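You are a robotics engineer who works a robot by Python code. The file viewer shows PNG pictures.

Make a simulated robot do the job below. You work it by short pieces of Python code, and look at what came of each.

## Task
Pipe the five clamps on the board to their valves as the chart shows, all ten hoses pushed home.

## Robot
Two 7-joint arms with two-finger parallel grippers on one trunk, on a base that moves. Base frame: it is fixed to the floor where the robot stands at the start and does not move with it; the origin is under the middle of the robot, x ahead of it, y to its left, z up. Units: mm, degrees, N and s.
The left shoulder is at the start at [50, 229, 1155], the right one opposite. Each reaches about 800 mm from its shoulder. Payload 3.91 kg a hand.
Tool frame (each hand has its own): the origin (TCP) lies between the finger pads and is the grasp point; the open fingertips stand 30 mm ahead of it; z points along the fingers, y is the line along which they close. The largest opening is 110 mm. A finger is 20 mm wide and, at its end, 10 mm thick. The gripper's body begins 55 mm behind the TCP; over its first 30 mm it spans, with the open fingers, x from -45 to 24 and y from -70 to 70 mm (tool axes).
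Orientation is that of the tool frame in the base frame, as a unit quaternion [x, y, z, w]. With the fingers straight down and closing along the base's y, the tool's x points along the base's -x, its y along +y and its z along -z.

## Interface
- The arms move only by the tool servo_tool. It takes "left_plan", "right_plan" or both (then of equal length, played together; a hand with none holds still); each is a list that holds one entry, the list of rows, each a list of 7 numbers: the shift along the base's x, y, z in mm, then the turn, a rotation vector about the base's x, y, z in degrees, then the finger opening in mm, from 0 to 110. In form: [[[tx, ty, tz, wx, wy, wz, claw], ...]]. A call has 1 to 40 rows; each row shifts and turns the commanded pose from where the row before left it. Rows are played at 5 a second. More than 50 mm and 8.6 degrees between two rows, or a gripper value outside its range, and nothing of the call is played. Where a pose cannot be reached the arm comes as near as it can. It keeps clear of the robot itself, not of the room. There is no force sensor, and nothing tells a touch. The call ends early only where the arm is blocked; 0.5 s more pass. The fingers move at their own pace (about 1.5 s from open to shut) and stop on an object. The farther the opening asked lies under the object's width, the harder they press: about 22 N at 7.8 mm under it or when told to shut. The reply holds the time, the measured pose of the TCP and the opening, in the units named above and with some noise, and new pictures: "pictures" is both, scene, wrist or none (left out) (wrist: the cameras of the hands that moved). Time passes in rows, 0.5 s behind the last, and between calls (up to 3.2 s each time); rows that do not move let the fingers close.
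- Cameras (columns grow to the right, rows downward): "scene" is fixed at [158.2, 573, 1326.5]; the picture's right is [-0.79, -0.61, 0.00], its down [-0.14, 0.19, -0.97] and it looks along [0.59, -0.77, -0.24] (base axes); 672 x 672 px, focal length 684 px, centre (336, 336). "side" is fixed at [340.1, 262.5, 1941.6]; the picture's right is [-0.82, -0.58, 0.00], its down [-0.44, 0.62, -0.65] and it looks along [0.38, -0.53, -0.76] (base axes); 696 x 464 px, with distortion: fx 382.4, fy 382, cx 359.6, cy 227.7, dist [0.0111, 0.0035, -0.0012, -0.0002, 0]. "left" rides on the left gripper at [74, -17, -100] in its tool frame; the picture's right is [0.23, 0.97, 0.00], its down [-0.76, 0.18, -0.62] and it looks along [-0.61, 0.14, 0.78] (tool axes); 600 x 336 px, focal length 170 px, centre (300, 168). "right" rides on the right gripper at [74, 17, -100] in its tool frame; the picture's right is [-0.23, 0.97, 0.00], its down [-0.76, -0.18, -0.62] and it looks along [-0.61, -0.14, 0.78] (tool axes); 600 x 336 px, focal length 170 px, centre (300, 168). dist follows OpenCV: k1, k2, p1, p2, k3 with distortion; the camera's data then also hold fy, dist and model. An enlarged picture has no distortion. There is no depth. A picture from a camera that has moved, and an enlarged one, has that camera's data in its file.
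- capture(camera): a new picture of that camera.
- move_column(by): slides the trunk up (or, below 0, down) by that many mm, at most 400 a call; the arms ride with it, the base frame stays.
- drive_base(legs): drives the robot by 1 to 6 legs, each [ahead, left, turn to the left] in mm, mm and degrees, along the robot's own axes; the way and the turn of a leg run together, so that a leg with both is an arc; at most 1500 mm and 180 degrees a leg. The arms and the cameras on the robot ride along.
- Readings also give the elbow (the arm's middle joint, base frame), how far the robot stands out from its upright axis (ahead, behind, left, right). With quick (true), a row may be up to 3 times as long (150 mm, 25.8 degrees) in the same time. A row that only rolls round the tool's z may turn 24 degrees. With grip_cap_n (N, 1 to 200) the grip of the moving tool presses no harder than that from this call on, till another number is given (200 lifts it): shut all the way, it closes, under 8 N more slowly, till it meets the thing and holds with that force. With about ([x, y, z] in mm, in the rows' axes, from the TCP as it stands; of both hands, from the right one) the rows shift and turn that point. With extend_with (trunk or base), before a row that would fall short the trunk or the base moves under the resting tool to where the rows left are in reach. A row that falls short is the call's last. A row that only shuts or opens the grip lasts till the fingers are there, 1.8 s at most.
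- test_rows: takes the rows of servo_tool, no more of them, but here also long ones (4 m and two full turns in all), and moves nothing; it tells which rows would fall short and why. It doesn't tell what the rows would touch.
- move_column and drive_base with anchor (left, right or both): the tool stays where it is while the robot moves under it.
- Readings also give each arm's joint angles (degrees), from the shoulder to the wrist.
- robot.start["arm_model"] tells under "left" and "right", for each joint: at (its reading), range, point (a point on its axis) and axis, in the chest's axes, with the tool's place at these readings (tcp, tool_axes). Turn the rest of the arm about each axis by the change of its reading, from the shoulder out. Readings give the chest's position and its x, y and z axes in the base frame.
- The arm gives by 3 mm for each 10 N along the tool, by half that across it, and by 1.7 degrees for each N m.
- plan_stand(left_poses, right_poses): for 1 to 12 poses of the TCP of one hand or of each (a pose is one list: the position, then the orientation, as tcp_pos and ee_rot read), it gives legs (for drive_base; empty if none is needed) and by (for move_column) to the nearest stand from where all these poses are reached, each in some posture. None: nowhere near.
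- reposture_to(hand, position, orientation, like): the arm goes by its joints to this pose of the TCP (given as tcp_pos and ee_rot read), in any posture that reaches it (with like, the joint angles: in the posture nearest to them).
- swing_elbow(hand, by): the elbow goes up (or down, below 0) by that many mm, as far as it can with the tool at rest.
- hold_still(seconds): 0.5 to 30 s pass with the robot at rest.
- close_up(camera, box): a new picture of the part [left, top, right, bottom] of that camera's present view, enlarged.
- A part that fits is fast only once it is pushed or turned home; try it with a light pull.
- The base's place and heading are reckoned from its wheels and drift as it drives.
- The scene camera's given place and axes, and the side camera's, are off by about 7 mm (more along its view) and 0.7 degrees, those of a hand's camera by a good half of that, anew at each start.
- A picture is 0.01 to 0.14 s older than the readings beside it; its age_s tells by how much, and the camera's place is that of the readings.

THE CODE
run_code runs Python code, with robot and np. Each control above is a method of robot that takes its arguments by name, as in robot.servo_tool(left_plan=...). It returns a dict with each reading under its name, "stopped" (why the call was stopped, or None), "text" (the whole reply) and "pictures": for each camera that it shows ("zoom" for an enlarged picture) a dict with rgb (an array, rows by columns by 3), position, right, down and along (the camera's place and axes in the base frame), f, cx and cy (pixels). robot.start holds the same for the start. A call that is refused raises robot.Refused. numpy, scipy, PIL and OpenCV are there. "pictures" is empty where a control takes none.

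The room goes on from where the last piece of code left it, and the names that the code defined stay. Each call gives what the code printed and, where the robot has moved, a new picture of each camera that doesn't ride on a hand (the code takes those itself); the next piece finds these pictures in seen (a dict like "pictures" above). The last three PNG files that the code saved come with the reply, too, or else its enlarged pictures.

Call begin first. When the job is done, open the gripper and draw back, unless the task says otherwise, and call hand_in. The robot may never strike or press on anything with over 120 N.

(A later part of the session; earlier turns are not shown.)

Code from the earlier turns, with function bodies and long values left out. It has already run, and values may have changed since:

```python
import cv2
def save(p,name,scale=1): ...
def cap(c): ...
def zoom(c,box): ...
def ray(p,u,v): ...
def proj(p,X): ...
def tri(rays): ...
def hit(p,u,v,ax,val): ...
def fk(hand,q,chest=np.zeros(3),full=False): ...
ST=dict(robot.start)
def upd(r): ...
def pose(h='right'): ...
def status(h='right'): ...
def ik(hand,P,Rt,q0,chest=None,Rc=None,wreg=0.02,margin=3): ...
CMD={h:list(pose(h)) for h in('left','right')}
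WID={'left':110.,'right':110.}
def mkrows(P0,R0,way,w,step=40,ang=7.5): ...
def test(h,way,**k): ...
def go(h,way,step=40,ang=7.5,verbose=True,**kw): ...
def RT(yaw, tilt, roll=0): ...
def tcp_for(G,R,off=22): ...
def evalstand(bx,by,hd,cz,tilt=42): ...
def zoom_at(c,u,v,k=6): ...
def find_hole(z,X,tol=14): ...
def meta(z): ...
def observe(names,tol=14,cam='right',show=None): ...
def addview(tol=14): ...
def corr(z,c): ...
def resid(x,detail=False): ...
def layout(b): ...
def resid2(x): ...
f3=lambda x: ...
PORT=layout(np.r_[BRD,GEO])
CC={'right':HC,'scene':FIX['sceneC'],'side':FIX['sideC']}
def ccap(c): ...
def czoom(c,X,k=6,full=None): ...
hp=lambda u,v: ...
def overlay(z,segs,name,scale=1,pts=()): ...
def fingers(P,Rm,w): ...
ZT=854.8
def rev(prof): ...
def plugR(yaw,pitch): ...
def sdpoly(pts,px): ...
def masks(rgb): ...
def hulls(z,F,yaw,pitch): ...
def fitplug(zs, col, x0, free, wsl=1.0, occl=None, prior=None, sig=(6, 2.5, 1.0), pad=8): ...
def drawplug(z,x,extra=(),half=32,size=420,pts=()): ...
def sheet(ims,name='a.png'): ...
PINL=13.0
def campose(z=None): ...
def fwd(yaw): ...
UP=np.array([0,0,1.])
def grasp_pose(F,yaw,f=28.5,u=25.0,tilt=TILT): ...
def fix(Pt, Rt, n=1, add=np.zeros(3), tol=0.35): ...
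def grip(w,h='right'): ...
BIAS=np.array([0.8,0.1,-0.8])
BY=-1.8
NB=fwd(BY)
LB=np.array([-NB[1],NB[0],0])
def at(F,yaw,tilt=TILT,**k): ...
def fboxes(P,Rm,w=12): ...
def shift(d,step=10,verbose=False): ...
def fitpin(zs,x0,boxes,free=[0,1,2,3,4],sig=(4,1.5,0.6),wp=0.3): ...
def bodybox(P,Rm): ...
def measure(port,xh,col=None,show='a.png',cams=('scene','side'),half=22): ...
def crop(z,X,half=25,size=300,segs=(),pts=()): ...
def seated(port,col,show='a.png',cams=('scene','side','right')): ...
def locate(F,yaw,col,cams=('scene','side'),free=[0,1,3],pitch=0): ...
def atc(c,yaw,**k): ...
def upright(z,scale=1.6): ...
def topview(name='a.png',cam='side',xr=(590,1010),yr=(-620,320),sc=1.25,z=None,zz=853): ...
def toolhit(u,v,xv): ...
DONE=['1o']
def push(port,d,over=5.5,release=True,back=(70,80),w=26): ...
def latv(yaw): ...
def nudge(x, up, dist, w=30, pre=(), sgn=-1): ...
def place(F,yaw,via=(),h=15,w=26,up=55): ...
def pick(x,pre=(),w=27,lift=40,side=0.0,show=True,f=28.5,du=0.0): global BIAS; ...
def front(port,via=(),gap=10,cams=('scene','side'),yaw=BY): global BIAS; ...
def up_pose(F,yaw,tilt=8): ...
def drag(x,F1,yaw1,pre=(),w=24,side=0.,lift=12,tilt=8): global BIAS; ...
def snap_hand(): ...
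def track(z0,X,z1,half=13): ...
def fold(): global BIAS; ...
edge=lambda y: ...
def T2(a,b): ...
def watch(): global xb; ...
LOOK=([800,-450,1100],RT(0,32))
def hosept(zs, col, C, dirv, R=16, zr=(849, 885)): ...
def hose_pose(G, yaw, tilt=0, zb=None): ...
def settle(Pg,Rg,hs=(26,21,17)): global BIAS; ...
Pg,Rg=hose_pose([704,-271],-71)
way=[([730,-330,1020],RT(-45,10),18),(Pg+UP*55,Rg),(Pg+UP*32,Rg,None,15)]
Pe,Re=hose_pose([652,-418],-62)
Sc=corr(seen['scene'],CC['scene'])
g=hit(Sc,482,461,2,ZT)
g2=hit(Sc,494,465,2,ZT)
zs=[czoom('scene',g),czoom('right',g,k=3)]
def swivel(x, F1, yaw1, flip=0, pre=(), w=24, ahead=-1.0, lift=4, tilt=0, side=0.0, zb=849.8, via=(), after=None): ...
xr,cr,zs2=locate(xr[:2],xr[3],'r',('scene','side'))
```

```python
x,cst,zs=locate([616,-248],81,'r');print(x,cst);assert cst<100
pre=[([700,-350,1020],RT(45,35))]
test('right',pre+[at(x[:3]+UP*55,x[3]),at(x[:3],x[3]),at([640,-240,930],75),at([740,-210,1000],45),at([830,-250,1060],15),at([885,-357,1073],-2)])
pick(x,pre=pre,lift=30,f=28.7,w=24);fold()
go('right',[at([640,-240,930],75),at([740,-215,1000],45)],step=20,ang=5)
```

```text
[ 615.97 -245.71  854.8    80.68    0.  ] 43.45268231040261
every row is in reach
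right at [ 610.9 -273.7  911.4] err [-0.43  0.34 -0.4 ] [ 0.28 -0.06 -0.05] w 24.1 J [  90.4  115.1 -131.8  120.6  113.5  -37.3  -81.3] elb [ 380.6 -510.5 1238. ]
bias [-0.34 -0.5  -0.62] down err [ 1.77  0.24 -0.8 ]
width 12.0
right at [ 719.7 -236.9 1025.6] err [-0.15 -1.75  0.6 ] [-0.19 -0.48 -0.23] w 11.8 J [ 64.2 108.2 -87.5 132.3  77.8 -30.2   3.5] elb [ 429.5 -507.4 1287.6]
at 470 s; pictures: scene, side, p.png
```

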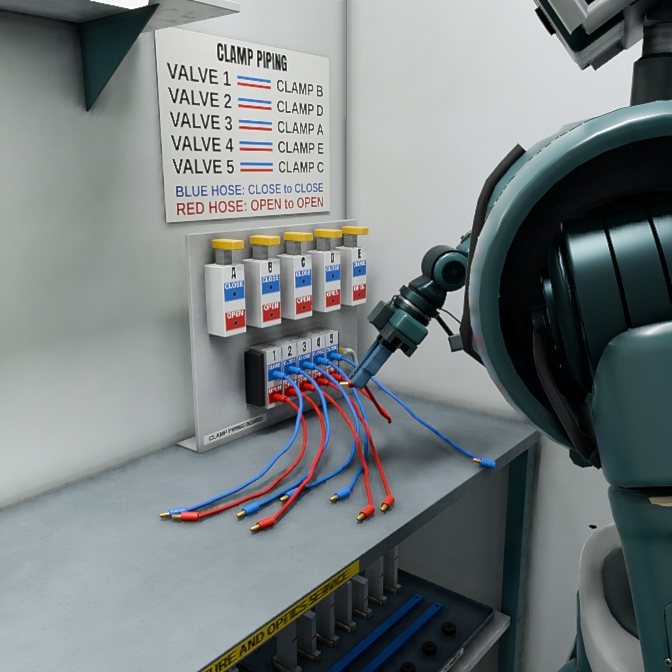

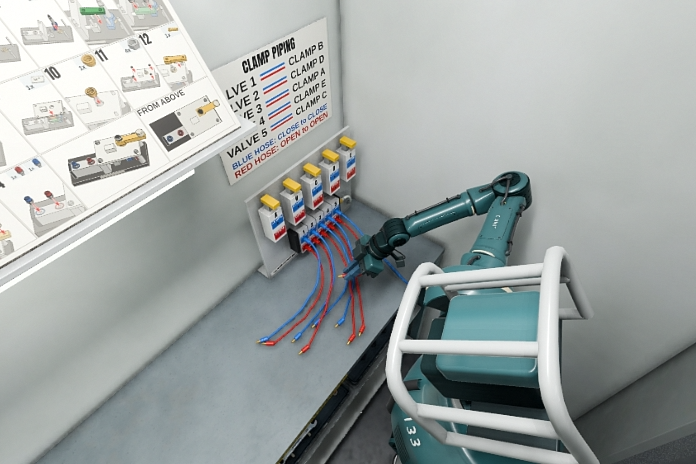

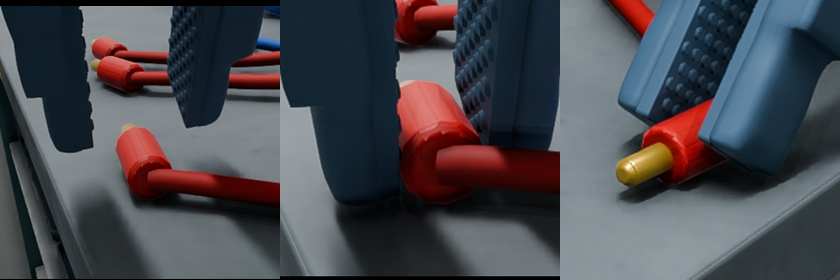

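```python
x,d=front('Co',via=[at([830,-260,1060],15)]);fold()
save(zoom('scene',[220,230,470,480]),'b.png')
```

```text
right at [ 862.5 -354.9 1099.6] err [ 0.27 -0.35  1.25] [-0.31  0.08 -0.12] w 11.8 J [ 69.6  97.2 -72.5 109.3  66.4 -56.6  43.1] elb [ 483.2 -496.7 1266.2]
tip gap 12.32 left -0.13 up 0.39 yaw -1.8 pitch 0.1 cost 3.2 F-TCP [ 25.94   0.3  -24.54]
bias [-0.54  0.75  0.28] F-trueTCP [ 26.47  -0.45 -24.82]
at 476 s; pictures: scene, side, a.png, b.png
```

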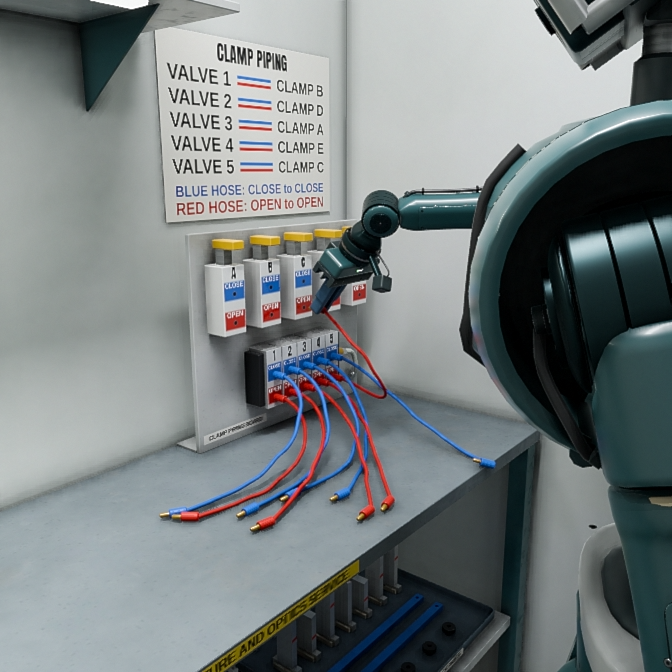

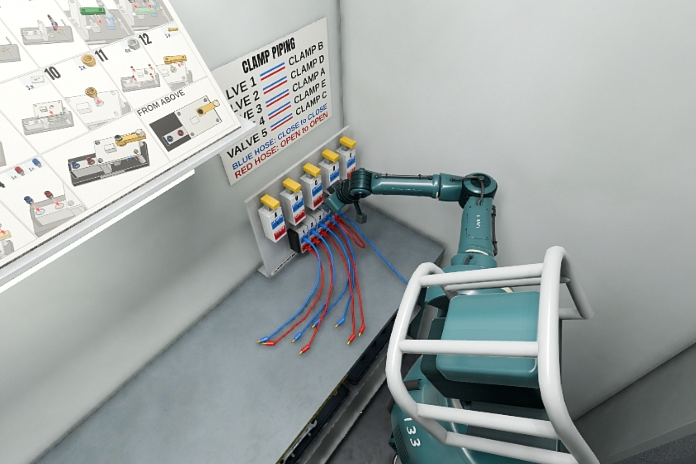

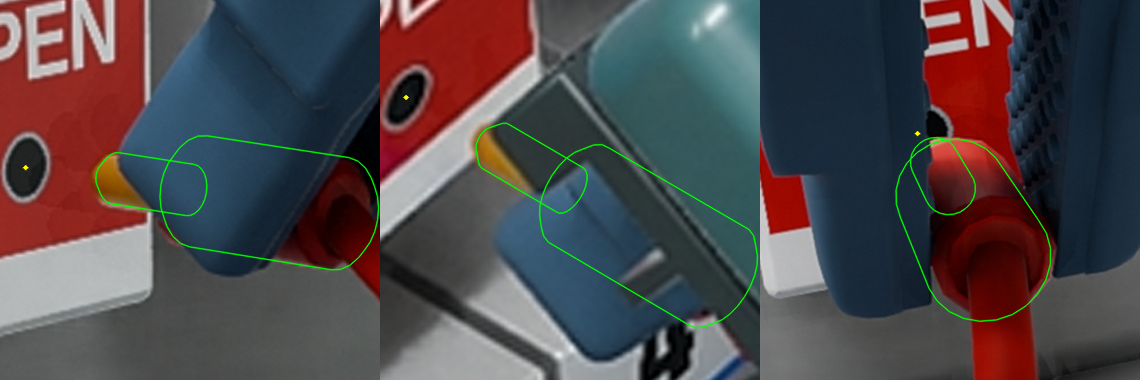

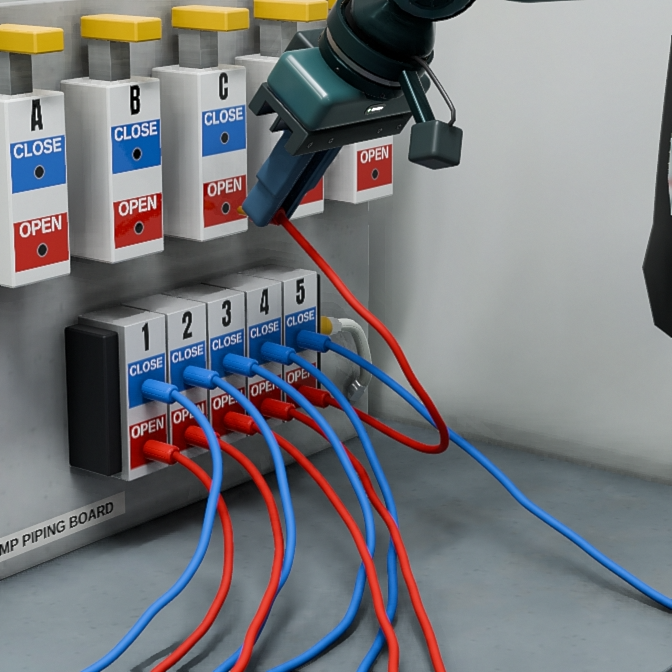

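```python
if push('Co',d,back=(90,70)):
    go('right',[([760,-450,1170],RT(0,32))],step=35)
    save(zoom('scene',[220,230,500,510]),'b.png')
```

```text
cmd depth 4.5 true 3.06 up 0.56 readdefl -2.2
  cmd depth 18.5 true 12.89 up 1.27 readdefl -6.5
  cmd depth 10.7 true 12.25 up 0.34 readdefl 1.1
  cmd depth 12.9 true 11.85 up 0.21 readdefl -1.1
Co home and holds
right at [ 760.8 -450.2 1172.1] err [ 0.8 -0.2  2.1] [-0.14 -0.16  0.08] w 25.9 J [ 77.2 119.  -68.4 111.7  90.9 -66.2  16.1] elb [ 367.  -508.6 1292.4]
at 484 s; pictures: scene, side, s.png, b.png
```

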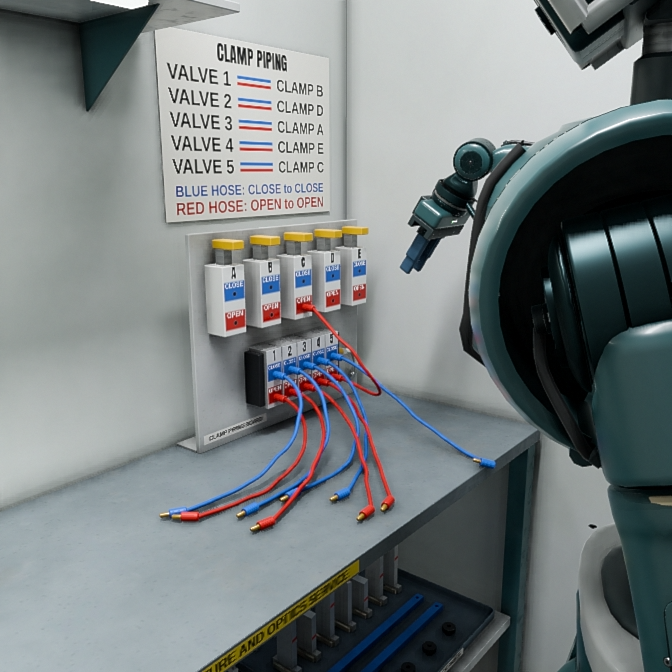

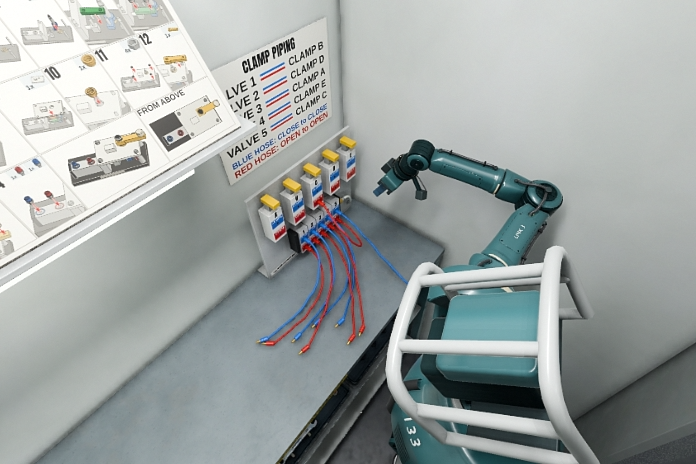

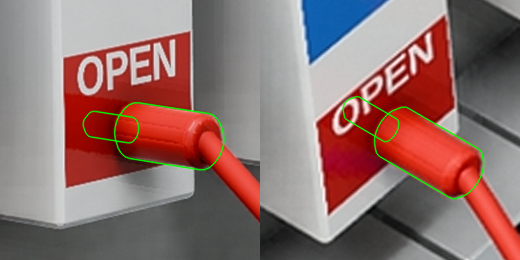

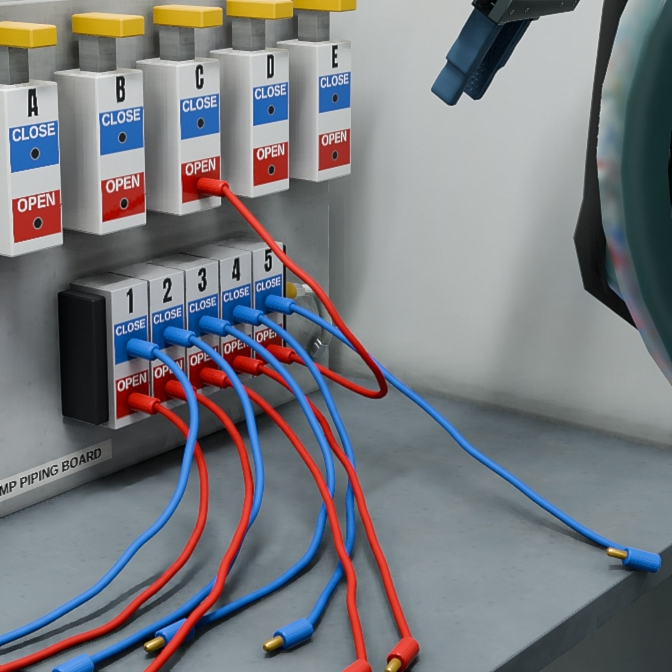

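```python
go('right',[([680,-400,1100],RT(0,10)),([630,-390,1000],RT(10,-12))])
xa,ca,zs=locate([590,-383,857],45,'b',('scene','right'),free=[0,1,2,3,4],pitch=10);print(xa,ca)
rear=xa[:3]-plugR(xa[3],xa[4])[:,0]*24;print('rear',rear)
hp_=[hosept(zs,'b',rear+fwd(-10)*s_,fwd(-10))[0] for s_ in(22,35)];print(hp_)
sheet([drawplug(z,xa,size=330,half=40,pts=hp_) for z in zs],'b.png')
```

```text
right at [ 628.6 -388.6  999.9] err [-1.4  1.4 -0.1] [ 0.22  0.12 -0.11] w 25.9 J [ 60.7 110.9 -82.9 120.1  93.  -78.6  19.2] elb [ 422.8 -504.  1301.9]
[ 589.91 -374.93  857.93   42.55   14.77] 131.1562144371378
rear [ 572.82 -390.62  851.81]
[array([ 594.48, -394.44,  849.  ]), array([ 607.29, -396.7 ,  852.5 ])]
at 486 s; pictures: scene, side, b.png
```

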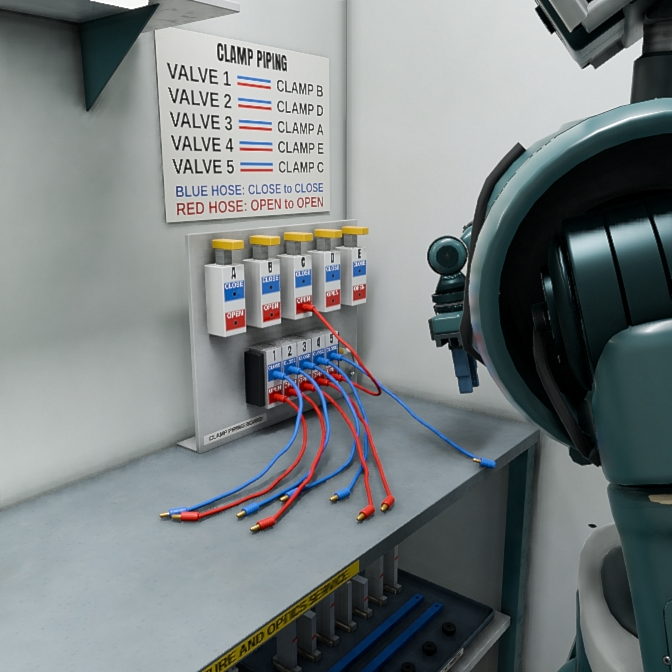

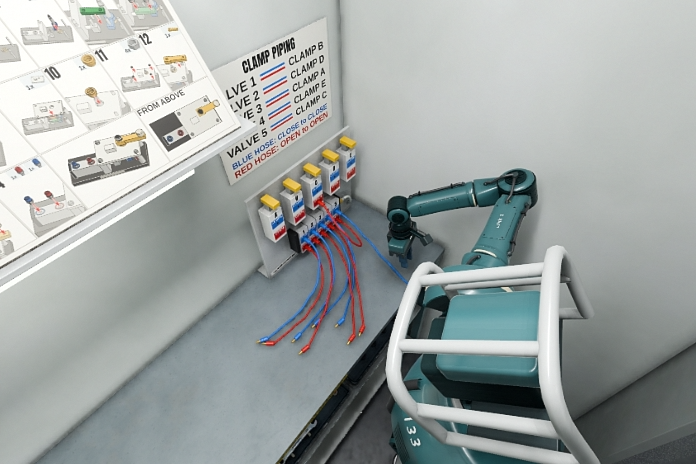

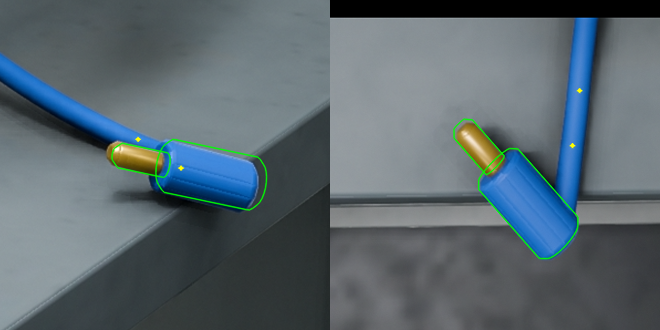

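```python
def swivel(x,F1,yaw1,flip=0,pre=(),w=24,ahead=-1.0,lift=4,tilt=0,side=0.,zb=849.8,zb1=850.2,via=()):
    G=np.array([x[0],x[1],0])+fwd(x[3])*ahead+latv(x[3])*side;G1=np.array([F1[0],F1[1],0])+fwd(yaw1)*ahead
    Pg,Rg=hose_pose(G,x[3]+flip,tilt,zb);Pe,Re=hose_pose(G1,yaw1+flip,tilt,zb1)
    way=list(pre)+[(Pg+UP*55,Rg,w),(Pg+UP*32,Rg,None,18)]
    if pre: way[0]=(way[0][0],way[0][1],w)
    r=robot.test_rows(right_plan=[mkrows(*CMD['right'],way+[(Pg,Rg),(Pe,Re),(Pe+UP*60,Re)],w,60,12)[0][:40]]);assert 'every row' in r['text'],r['text']
    assert go('right',way);settle(Pg,Rg)
    go('right',[(Pg+UP*12,Rg),(Pg,Rg)],step=7,verbose=False);print('down err',pose()[0]-Pg)
    wd=grip(0);print('width',wd);assert 4<wd<13.5
    go('right',[(Pg+UP*lift,Rg,None,8)]+list(via)+[(Pe+UP*lift,Re),(Pe,Re,None,6)],step=12,ang=6)
    go('right',[(Pe,Re,w_) for w_ in(14,14,14,17,17,20,w,w)],verbose=False)
    go('right',[(Pe+UP*60,Re)],step=20,verbose=False)
swivel(xa,[620,-250],112,ahead=0.5,zb=854.0,zb1=857.0,lift=12,w=22)
LOOK2=([700,-470,1130],RT(10,28))
go('right',[([660,-380,1060],RT(50,10)),LOOK2],step=35);topview('a.png',xr=(560,800),yr=(-460,0),sc=1.8);
```

```text
right at [ 589.7 -375.4  916.6] err [-0.58 -0.81  0.6 ] [-0.17 -0.19  0.01] w 22.0 J [  58.1  113.1 -103.   127.8   71.   -49.2   -1.8] elb [ 411.5 -508.4 1309.2]
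bias [-0.35  0.04  0.86]
down err [-0.28  0.29  0.9 ]
width 12.0
right at [ 621.3 -249.2  888.4] err [1.49 0.34 1.4 ] [-0.16 -0.03  0.02] w 11.7 J [ 53.   88.4 -95.1 129.5  59.4 -59.7 -42. ] elb [ 518.9 -482.1 1238.7]
right at [ 701.3 -467.6 1131.2] err [1.3 2.4 1.2] [-0.3  -0.04  0.22] w 22.1 J [ 77.6 129.3 -77.2 114.2 100.2 -61.7  -4.5] elb [ 314.  -499.  1299.7]
at 503 s; pictures: scene, side, a.png
```

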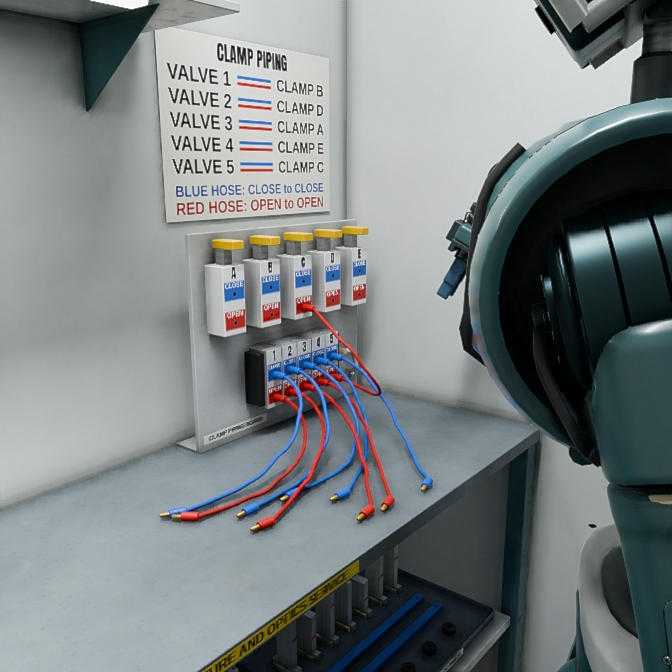

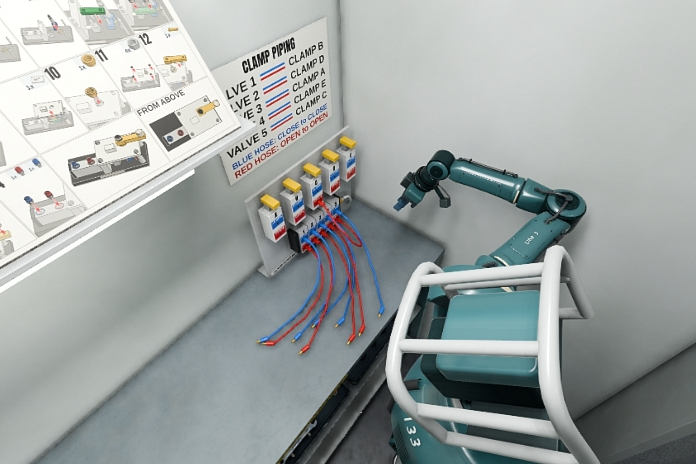

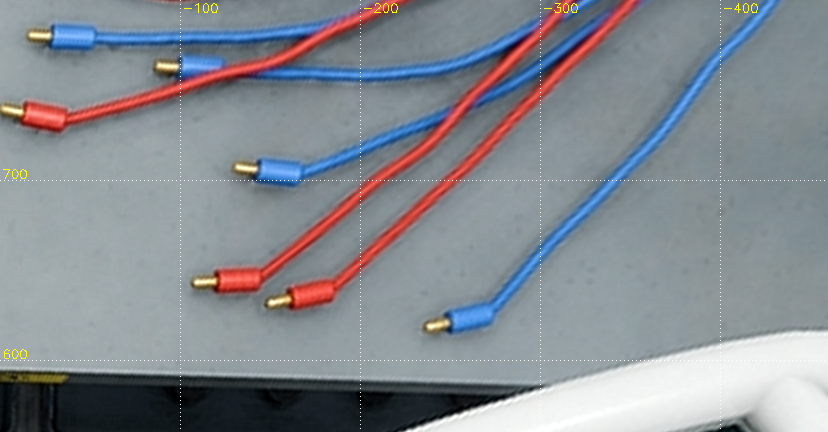

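```python
x,cst,zs=locate([621,-249],103,'b');print(x,cst);assert cst<100
pre=[([650,-360,1030],RT(60,35))]
via=[at([640,-290,940],90),at([670,-370,1050],50),at([760,-410,1120],15),at([850,-385,1125],0)]
r=test('right',pre+[at(x[:3]+UP*55,x[3]),at(x[:3],x[3])]+via);assert 'every row' in r['text']
pick(x,pre=pre,lift=30,f=29.5,w=24);fold()
x,d=front('Cc',via=via);fold()
save(zoom('scene',[220,230,470,480]),'b.png')
```

```text
[ 620.76 -247.79  854.8   103.55    0.  ] 43.98345518561605
every row is in reach
right at [ 629.3 -277.5  912. ] err [ 1.63 -1.03  0.2 ] [ 0.17 -0.11  0.06] w 23.9 J [  92.7  103.5 -131.2  110.3  122.   -51.3 -101. ] elb [ 446.4 -505.9 1241.8]
bias [ 0.93 -0.32 -0.28] down err [ 1.73 -1.53  0.5 ]
width 11.7
right at [ 863.1 -357.2 1147.6] err [ 0.87 -2.65  1.25] [-0.13 -0.17  0.06] w 11.7 J [  4.2 123.7 -24.7 108.1  89.9 -32.   45.2] elb [ 486.5 -444.7 1418.3]
tip gap 8.84 left 1.18 up 0.95 yaw -1.8 pitch 0.0 cost 0.8 F-TCP [ 30.9   -1.24 -24.29]
bias [ 0.89 -1.98 -0.03] F-trueTCP [ 30.     0.75 -24.26]
at 519 s; pictures: scene, side, p.png, a.png, b.png
```

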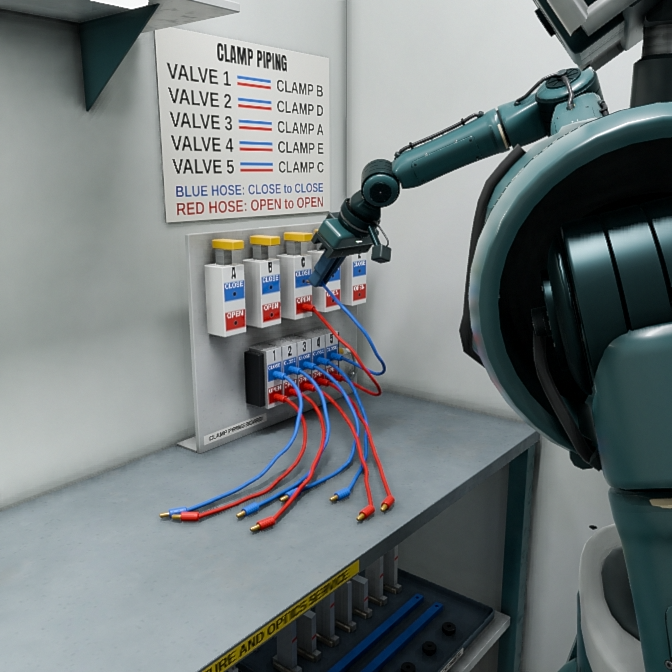

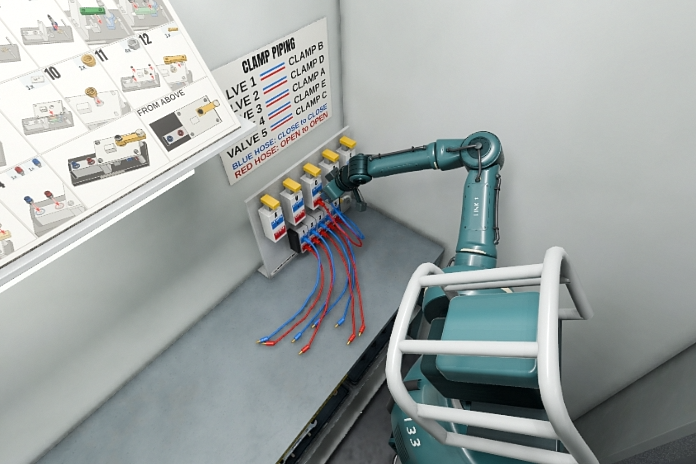

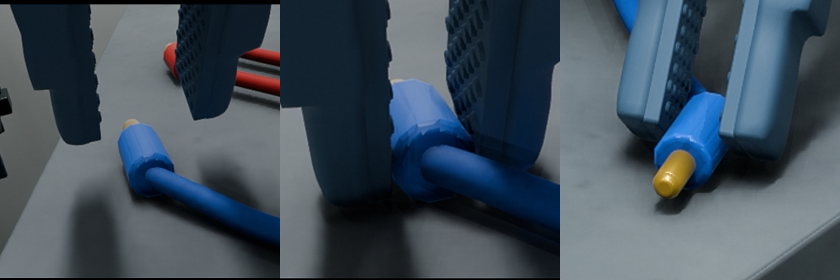

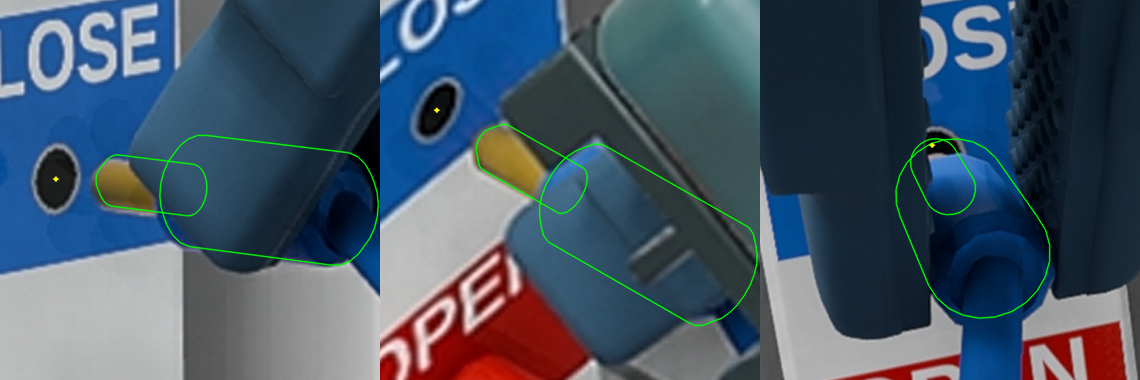

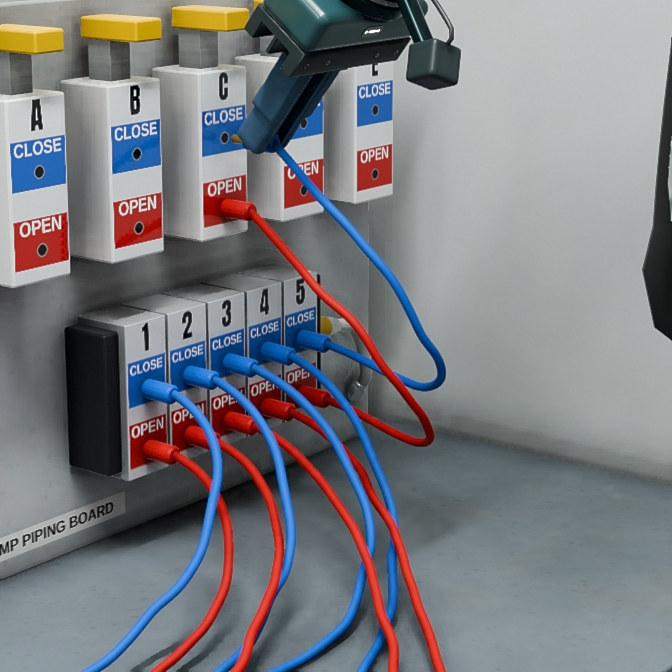

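```python
if push('Cc',d-LB*0.4-UP*0.4,back=(100,60)):
    go('right',[([720,-470,1170],RT(10,30))],step=35)
    topview('a.png',xr=(560,1010),yr=(-560,80),sc=1.4)
```

```text
cmd depth 4.5 true 3.00 up 0.73 readdefl 0.4
  cmd depth 18.5 true 13.10 up 1.55 readdefl -3.4
  cmd depth 10.9 true 11.72 up 0.25 readdefl 3.8
  cmd depth 13.1 true 11.74 up 0.26 readdefl 1.6
Cc CHECK
at 524 s; pictures: scene, side, 1394_zoom.png, 1397_zoom.png, 1400_zoom.png
```

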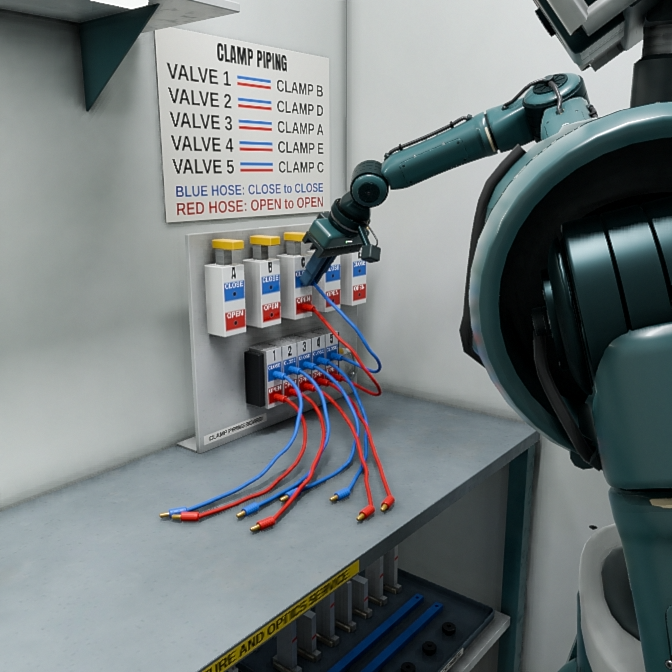

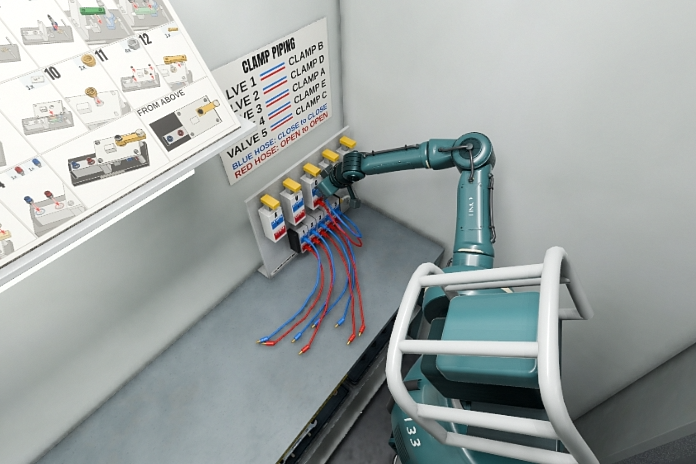

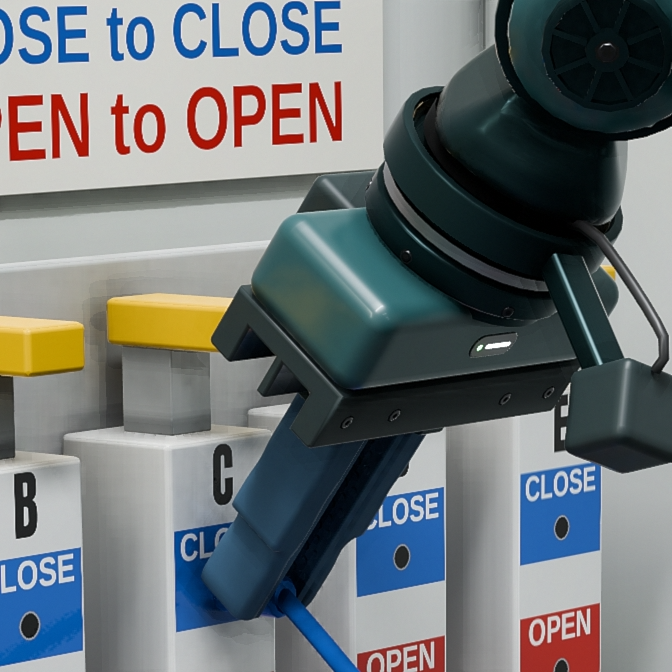

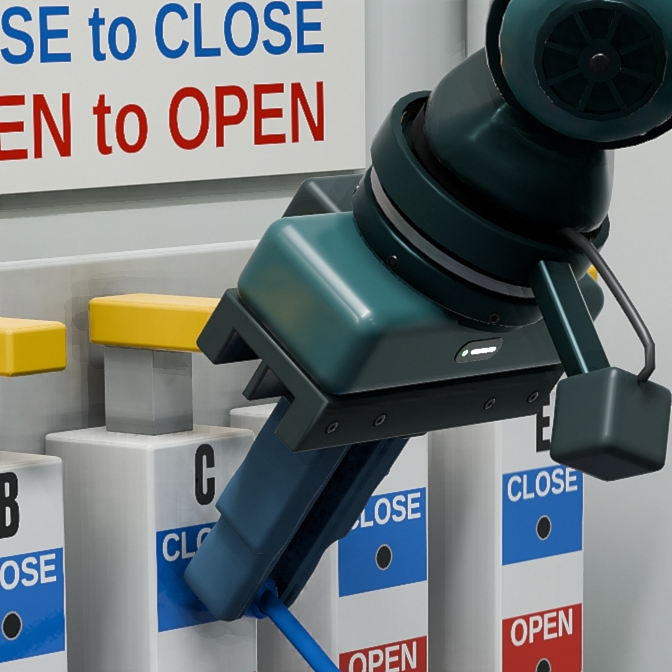

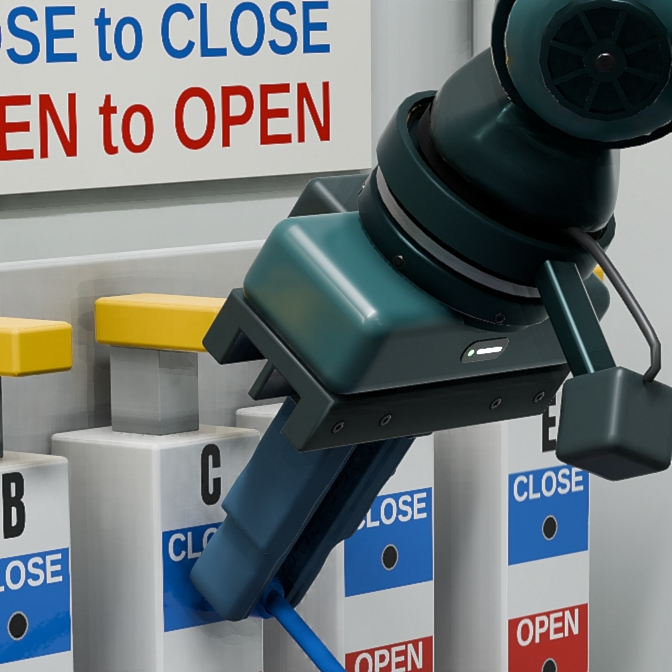

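```python
def release(port,back=(100,60),w=26):
    pt=PORT[port];grip(w);P,Rm=CMD['right']
    go('right',[(P-Rm[:,2]*25+UP*10,Rm,None,12),(P-NB*back[0]+UP*back[1],Rm)],step=25,verbose=False)
    DONE.append(port)
    zs=[czoom(c,pt-NB*10) for c in('scene','side')]
    sheet([drawplug(z,np.r_[pt,BY,0],half=22,size=300) for z in zs],'s.png')
release('Cc')
go('right',[([720,-470,1170],RT(10,30))],step=35)
topview('a.png',xr=(560,1010),yr=(-560,80),sc=1.4)
def gapview(ports,name='b.png',cam='scene',size=220):
    ims=[]
    for p in ports:
        pt=PORT[p];z=czoom(cam,pt-NB*12)
        ring=lambda a,r:[pt-NB*a+r*(np.cos(t)*LB+np.sin(t)*UP) for t in np.linspace(0,2*np.pi,33)]
        im=crop(z,pt-NB*12,half=18,size=size,segs=[ring(24,5.3)]);cv2.putText(im,p,(4,16),0,0.6,(255,255,0),2);ims.append(im)
    rows=[np.concatenate(ims[i:i+5]+[np.zeros_like(ims[0])]*(5-len(ims[i:i+5])),1) for i in range(0,len(ims),5)]
    save(np.concatenate(rows,0),name)
gapview(['1c','1o','5o','Co','Cc'],size=260)
```

```text
right at [ 723.3 -467.9 1168.7] err [ 3.3  2.1 -1.3] [-0.01 -0.28  0.33] w 25.6 J [ 51.3 133.2 -63.3 110.6 118.5 -48.3 -11.1] elb [ 333.  -475.  1387.5]
at 528 s; pictures: scene, side, s.png, a.png, b.png
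```

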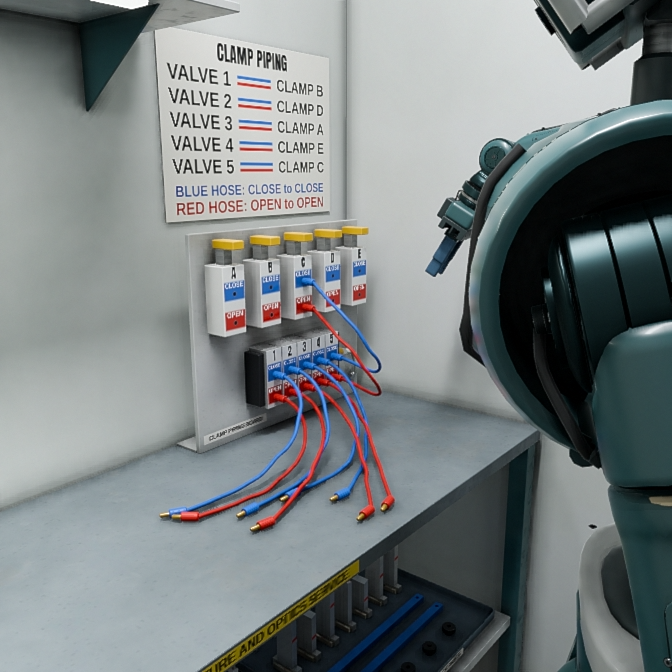

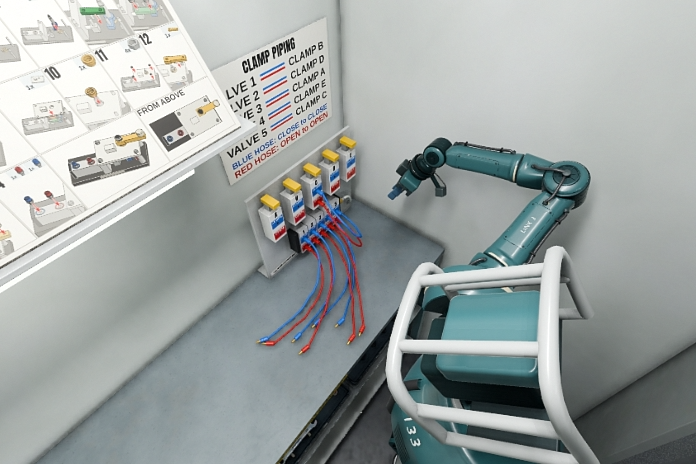

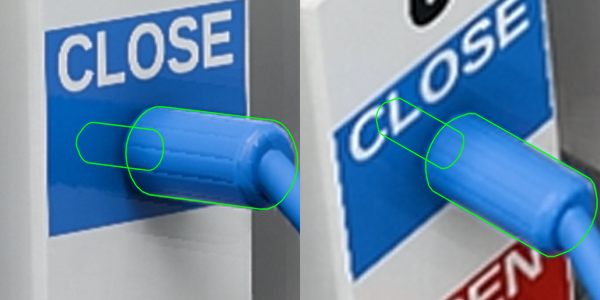

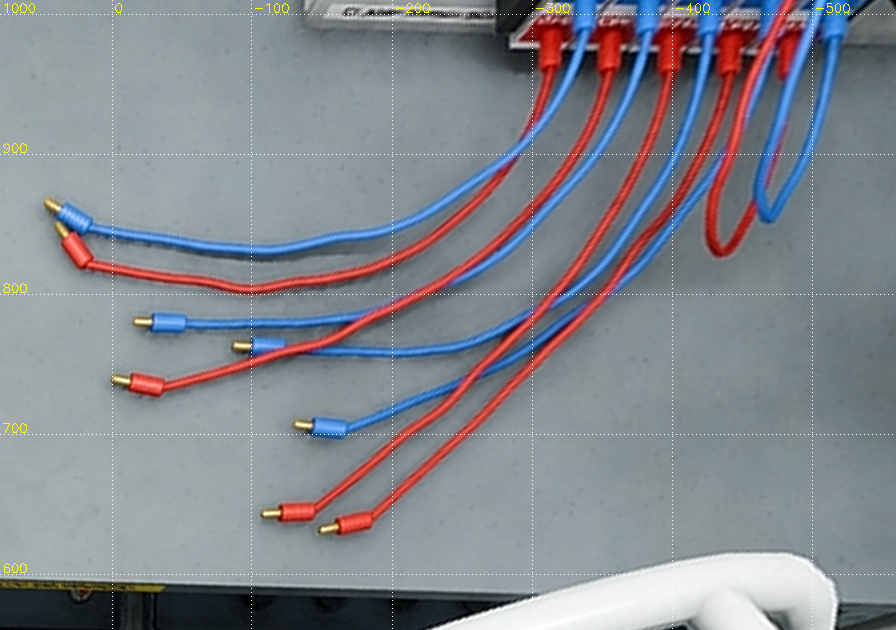

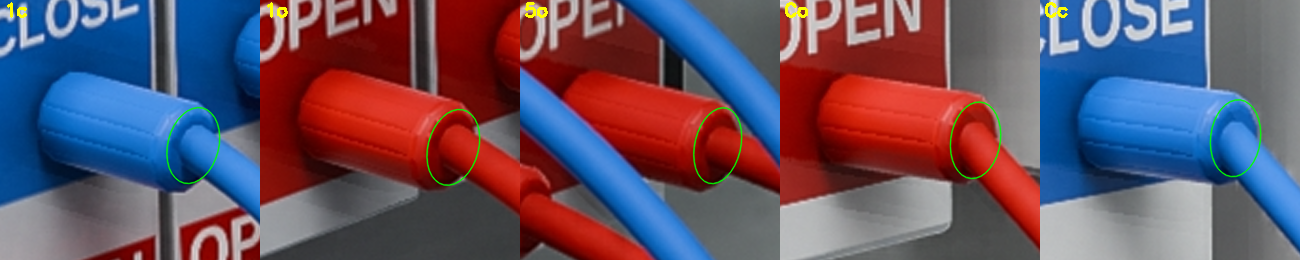

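```python
def push(port,d,over=5.5,back=(100,60),w=26):
    pt=PORT[port]
    shift(-d-NB*2,step=5)
    z0,X0=snap_hand();C0=CMD['right'][0].copy()
    def to(depth,dz=0,step=3):
        go('right',[(C0+NB*(depth+2)+UP*dz,CMD['right'][1])],step=step,verbose=False)
        t=track(z0,X0,snap_hand()[0]);print('  cmd depth %.1f true %.2f up %.2f readdefl %.1f'%(depth,t[0]-2,t[1],(pose()[0]-CMD['right'][0]-BIAS)@NB));return t[0]-2
    a=to(4.5)
    if not a>2.0:
        to(-8);print('MISSED');return False
    b=to(PINL+over,dz=-1.0)
    if not b>PINL-1.0: b=to(PINL+over+2.5,dz=-1.5)
    e=to(b-0.8);c=to(b-3.0);e2=to(b-0.8)
    ok=b>PINL-1.0 and c>e-0.8
    print(port,'home and holds' if ok else 'CHECK')
    if ok: release(port,back,w)
    return ok
x,cst,zs=locate([636,-162],100,'r');print(x,cst);assert cst<120
pre=[([670,-300,1050],RT(60,35))]
via=[at([640,-230,930],85),at([650,-400,960],35),at([730,-500,1020],5),at([830,-524,1073],-2)]
r=test('right',pre+[at(x[:3]+UP*55,x[3]),at(x[:3],x[3])]+via+[at(PORT['Eo'],BY)]);assert 'every row' in r['text']
pick(x,pre=pre,lift=30,f=29.0,w=23,side=1.0);fold()
go('right',via[:2],step=20,ang=5)
save(zoom('scene',[240,260,520,540]),'b.png')
```

```text
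[ 633.92 -159.85  854.8   102.77    0.  ] 30.430208129747765
every row is in reach
right at [ 641.1 -186.5  911.6] err [ 1.74  1.85 -0.2 ] [-0.08 -0.37  0.25] w 22.7 J [  59.6   89.9 -100.4  117.2  117.   -37.4  -83.6] elb [ 511.2 -483.8 1240.2]
bias [ 1.74  1.53 -0.22] down err [ 0.24  0.95 -0.1 ]
width 11.6
right at [ 625.2 -416.3  984. ] err [-1.45  0.05 -1.  ] [ 0.08 -0.4  -0.18] w 11.7 J [  63.6  132.9 -108.9  120.4  140.3  -21.9  -74.9] elb [ 304.3 -488.  1334.5]
at 539 s; pictures: scene, side, p.png, b.png
```

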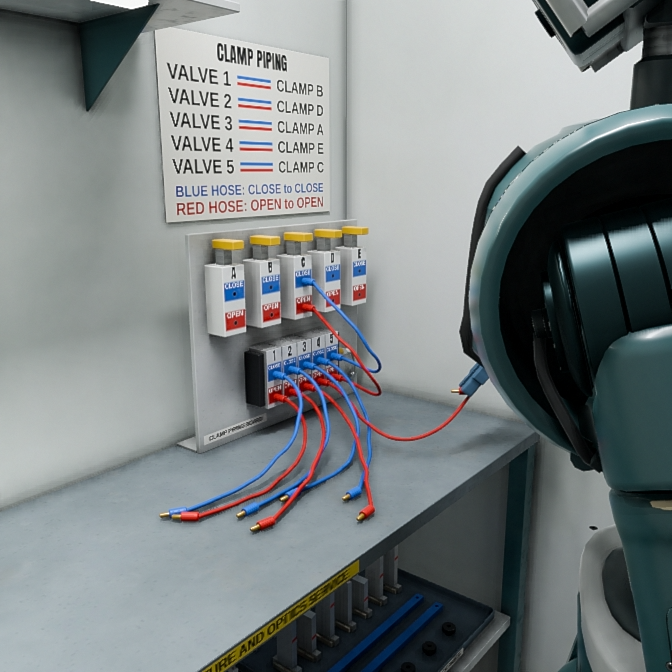

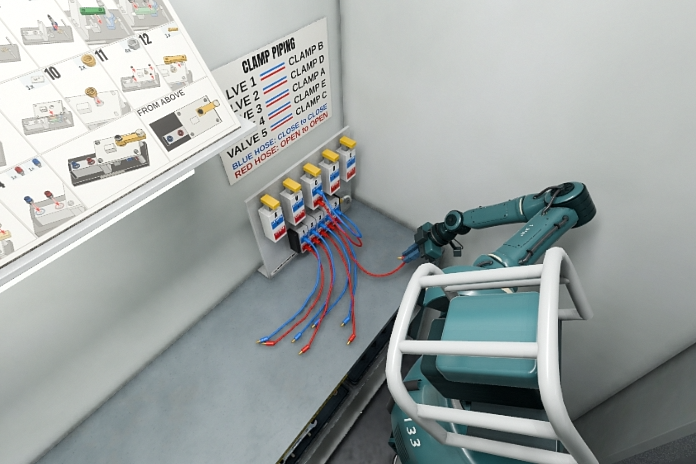

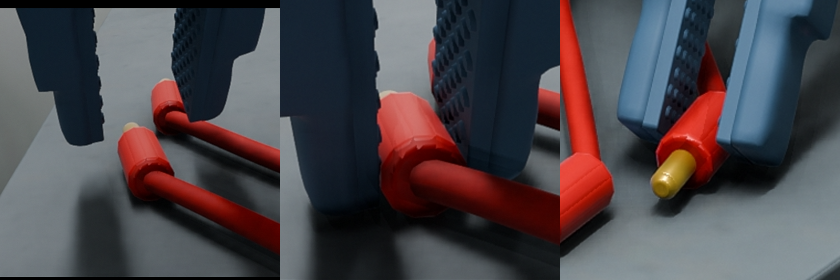

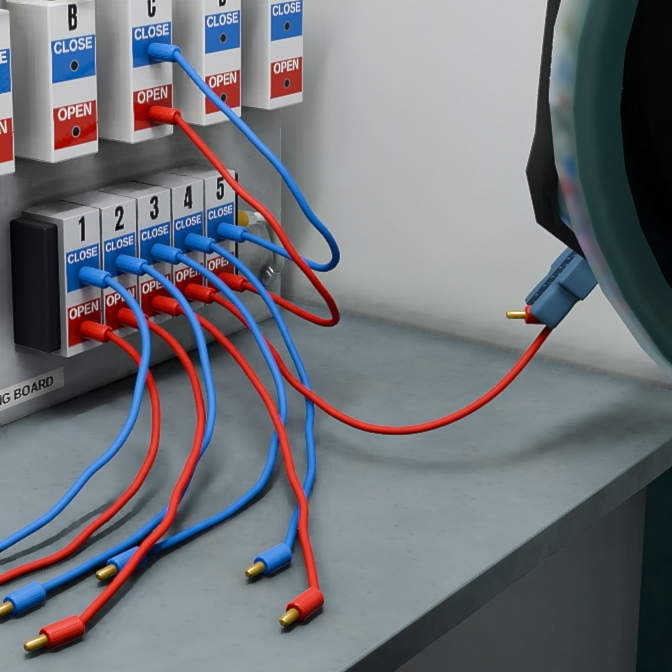

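```python
x,d=front('Eo',via=via[2:]);fold();print(ST['stands out'])
save(zoom('scene',[240,230,500,490]),'b.png')
```

```text
right at [ 857.1 -523.2 1097.3] err [-0.23 -0.72 -1.05] [-0.02 -0.28  0.1 ] w 11.6 J [ 10.  117.8 -48.2  85.8 135.  -22.3 -14. ] elb [ 482.1 -467.7 1386.8]
tip gap 12.64 left 0.33 up 0.19 yaw -1.9 pitch 0.0 cost 4.0 F-TCP [ 26.39  -0.41 -24.89]
bias [ 0.22 -0.44  0.13] F-trueTCP [ 26.17   0.03 -25.02]
[430.0, 295.0, 511.0, 751.0]
at 545 s; pictures: scene, side, a.png, b.png
```

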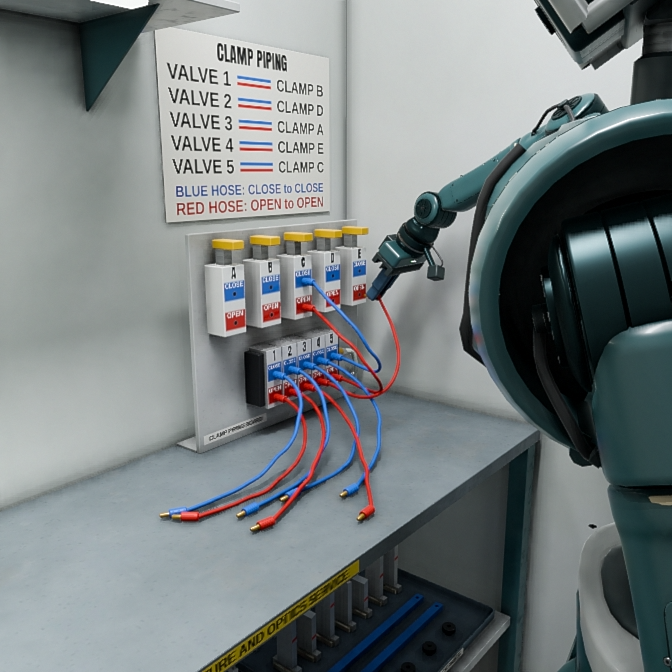

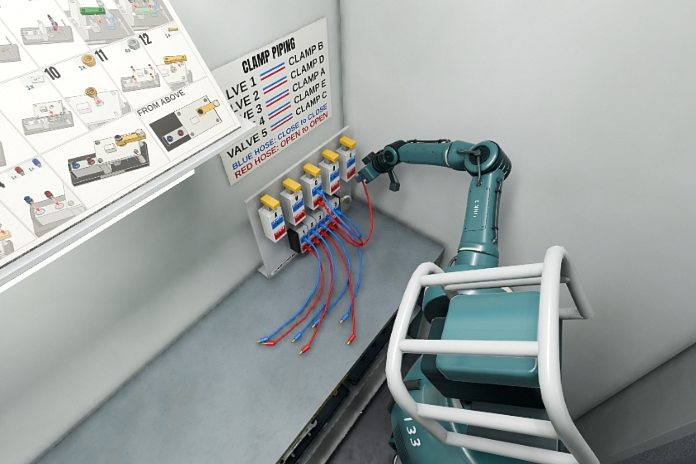

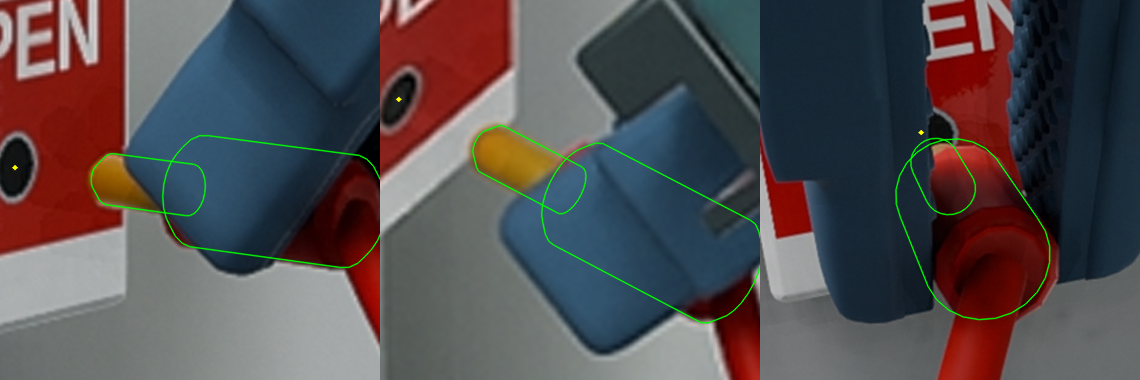

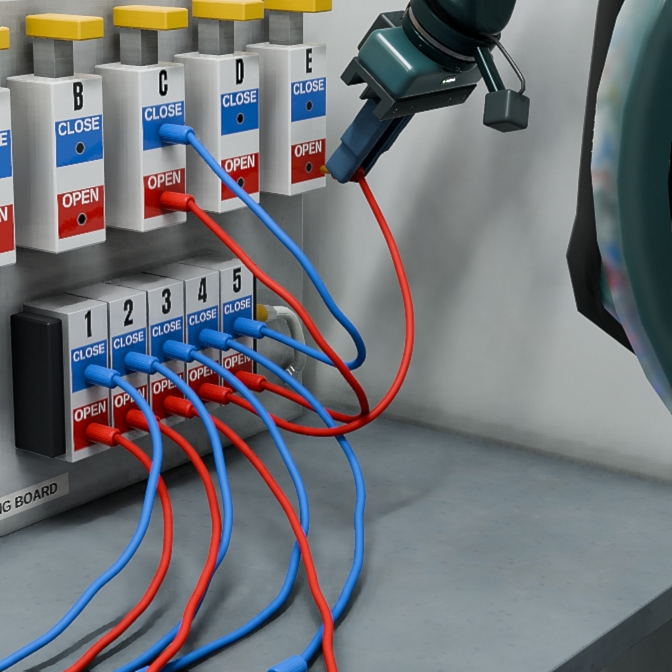

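```python
if push('Eo',d):
    go('right',[([720,-470,1170],RT(10,30))],step=35)
    topview('a.png',xr=(560,1010),yr=(-560,80),sc=1.4);gapview(['Co','Eo'],size=260)
```

```text
cmd depth 4.5 true 3.08 up 0.28 readdefl -1.5
  cmd depth 18.5 true 13.69 up 0.58 readdefl -5.0
  cmd depth 12.9 true 13.17 up -0.23 readdefl 0.4
  cmd depth 10.7 true 12.52 up -0.82 readdefl 2.4
  cmd depth 12.9 true 12.63 up -0.06 readdefl 0.2
Eo home and holds
right at [ 718.5 -471.1 1170.9] err [-1.5 -1.1  0.9] [-0.23 -0.27  0.26] w 25.3 J [ 40.9 138.  -62.3 110.9 129.8 -41.4 -18.9] elb [ 339.3 -454.9 1428.8]
at 554 s; pictures: scene, side, s.png, a.png, b.png
```

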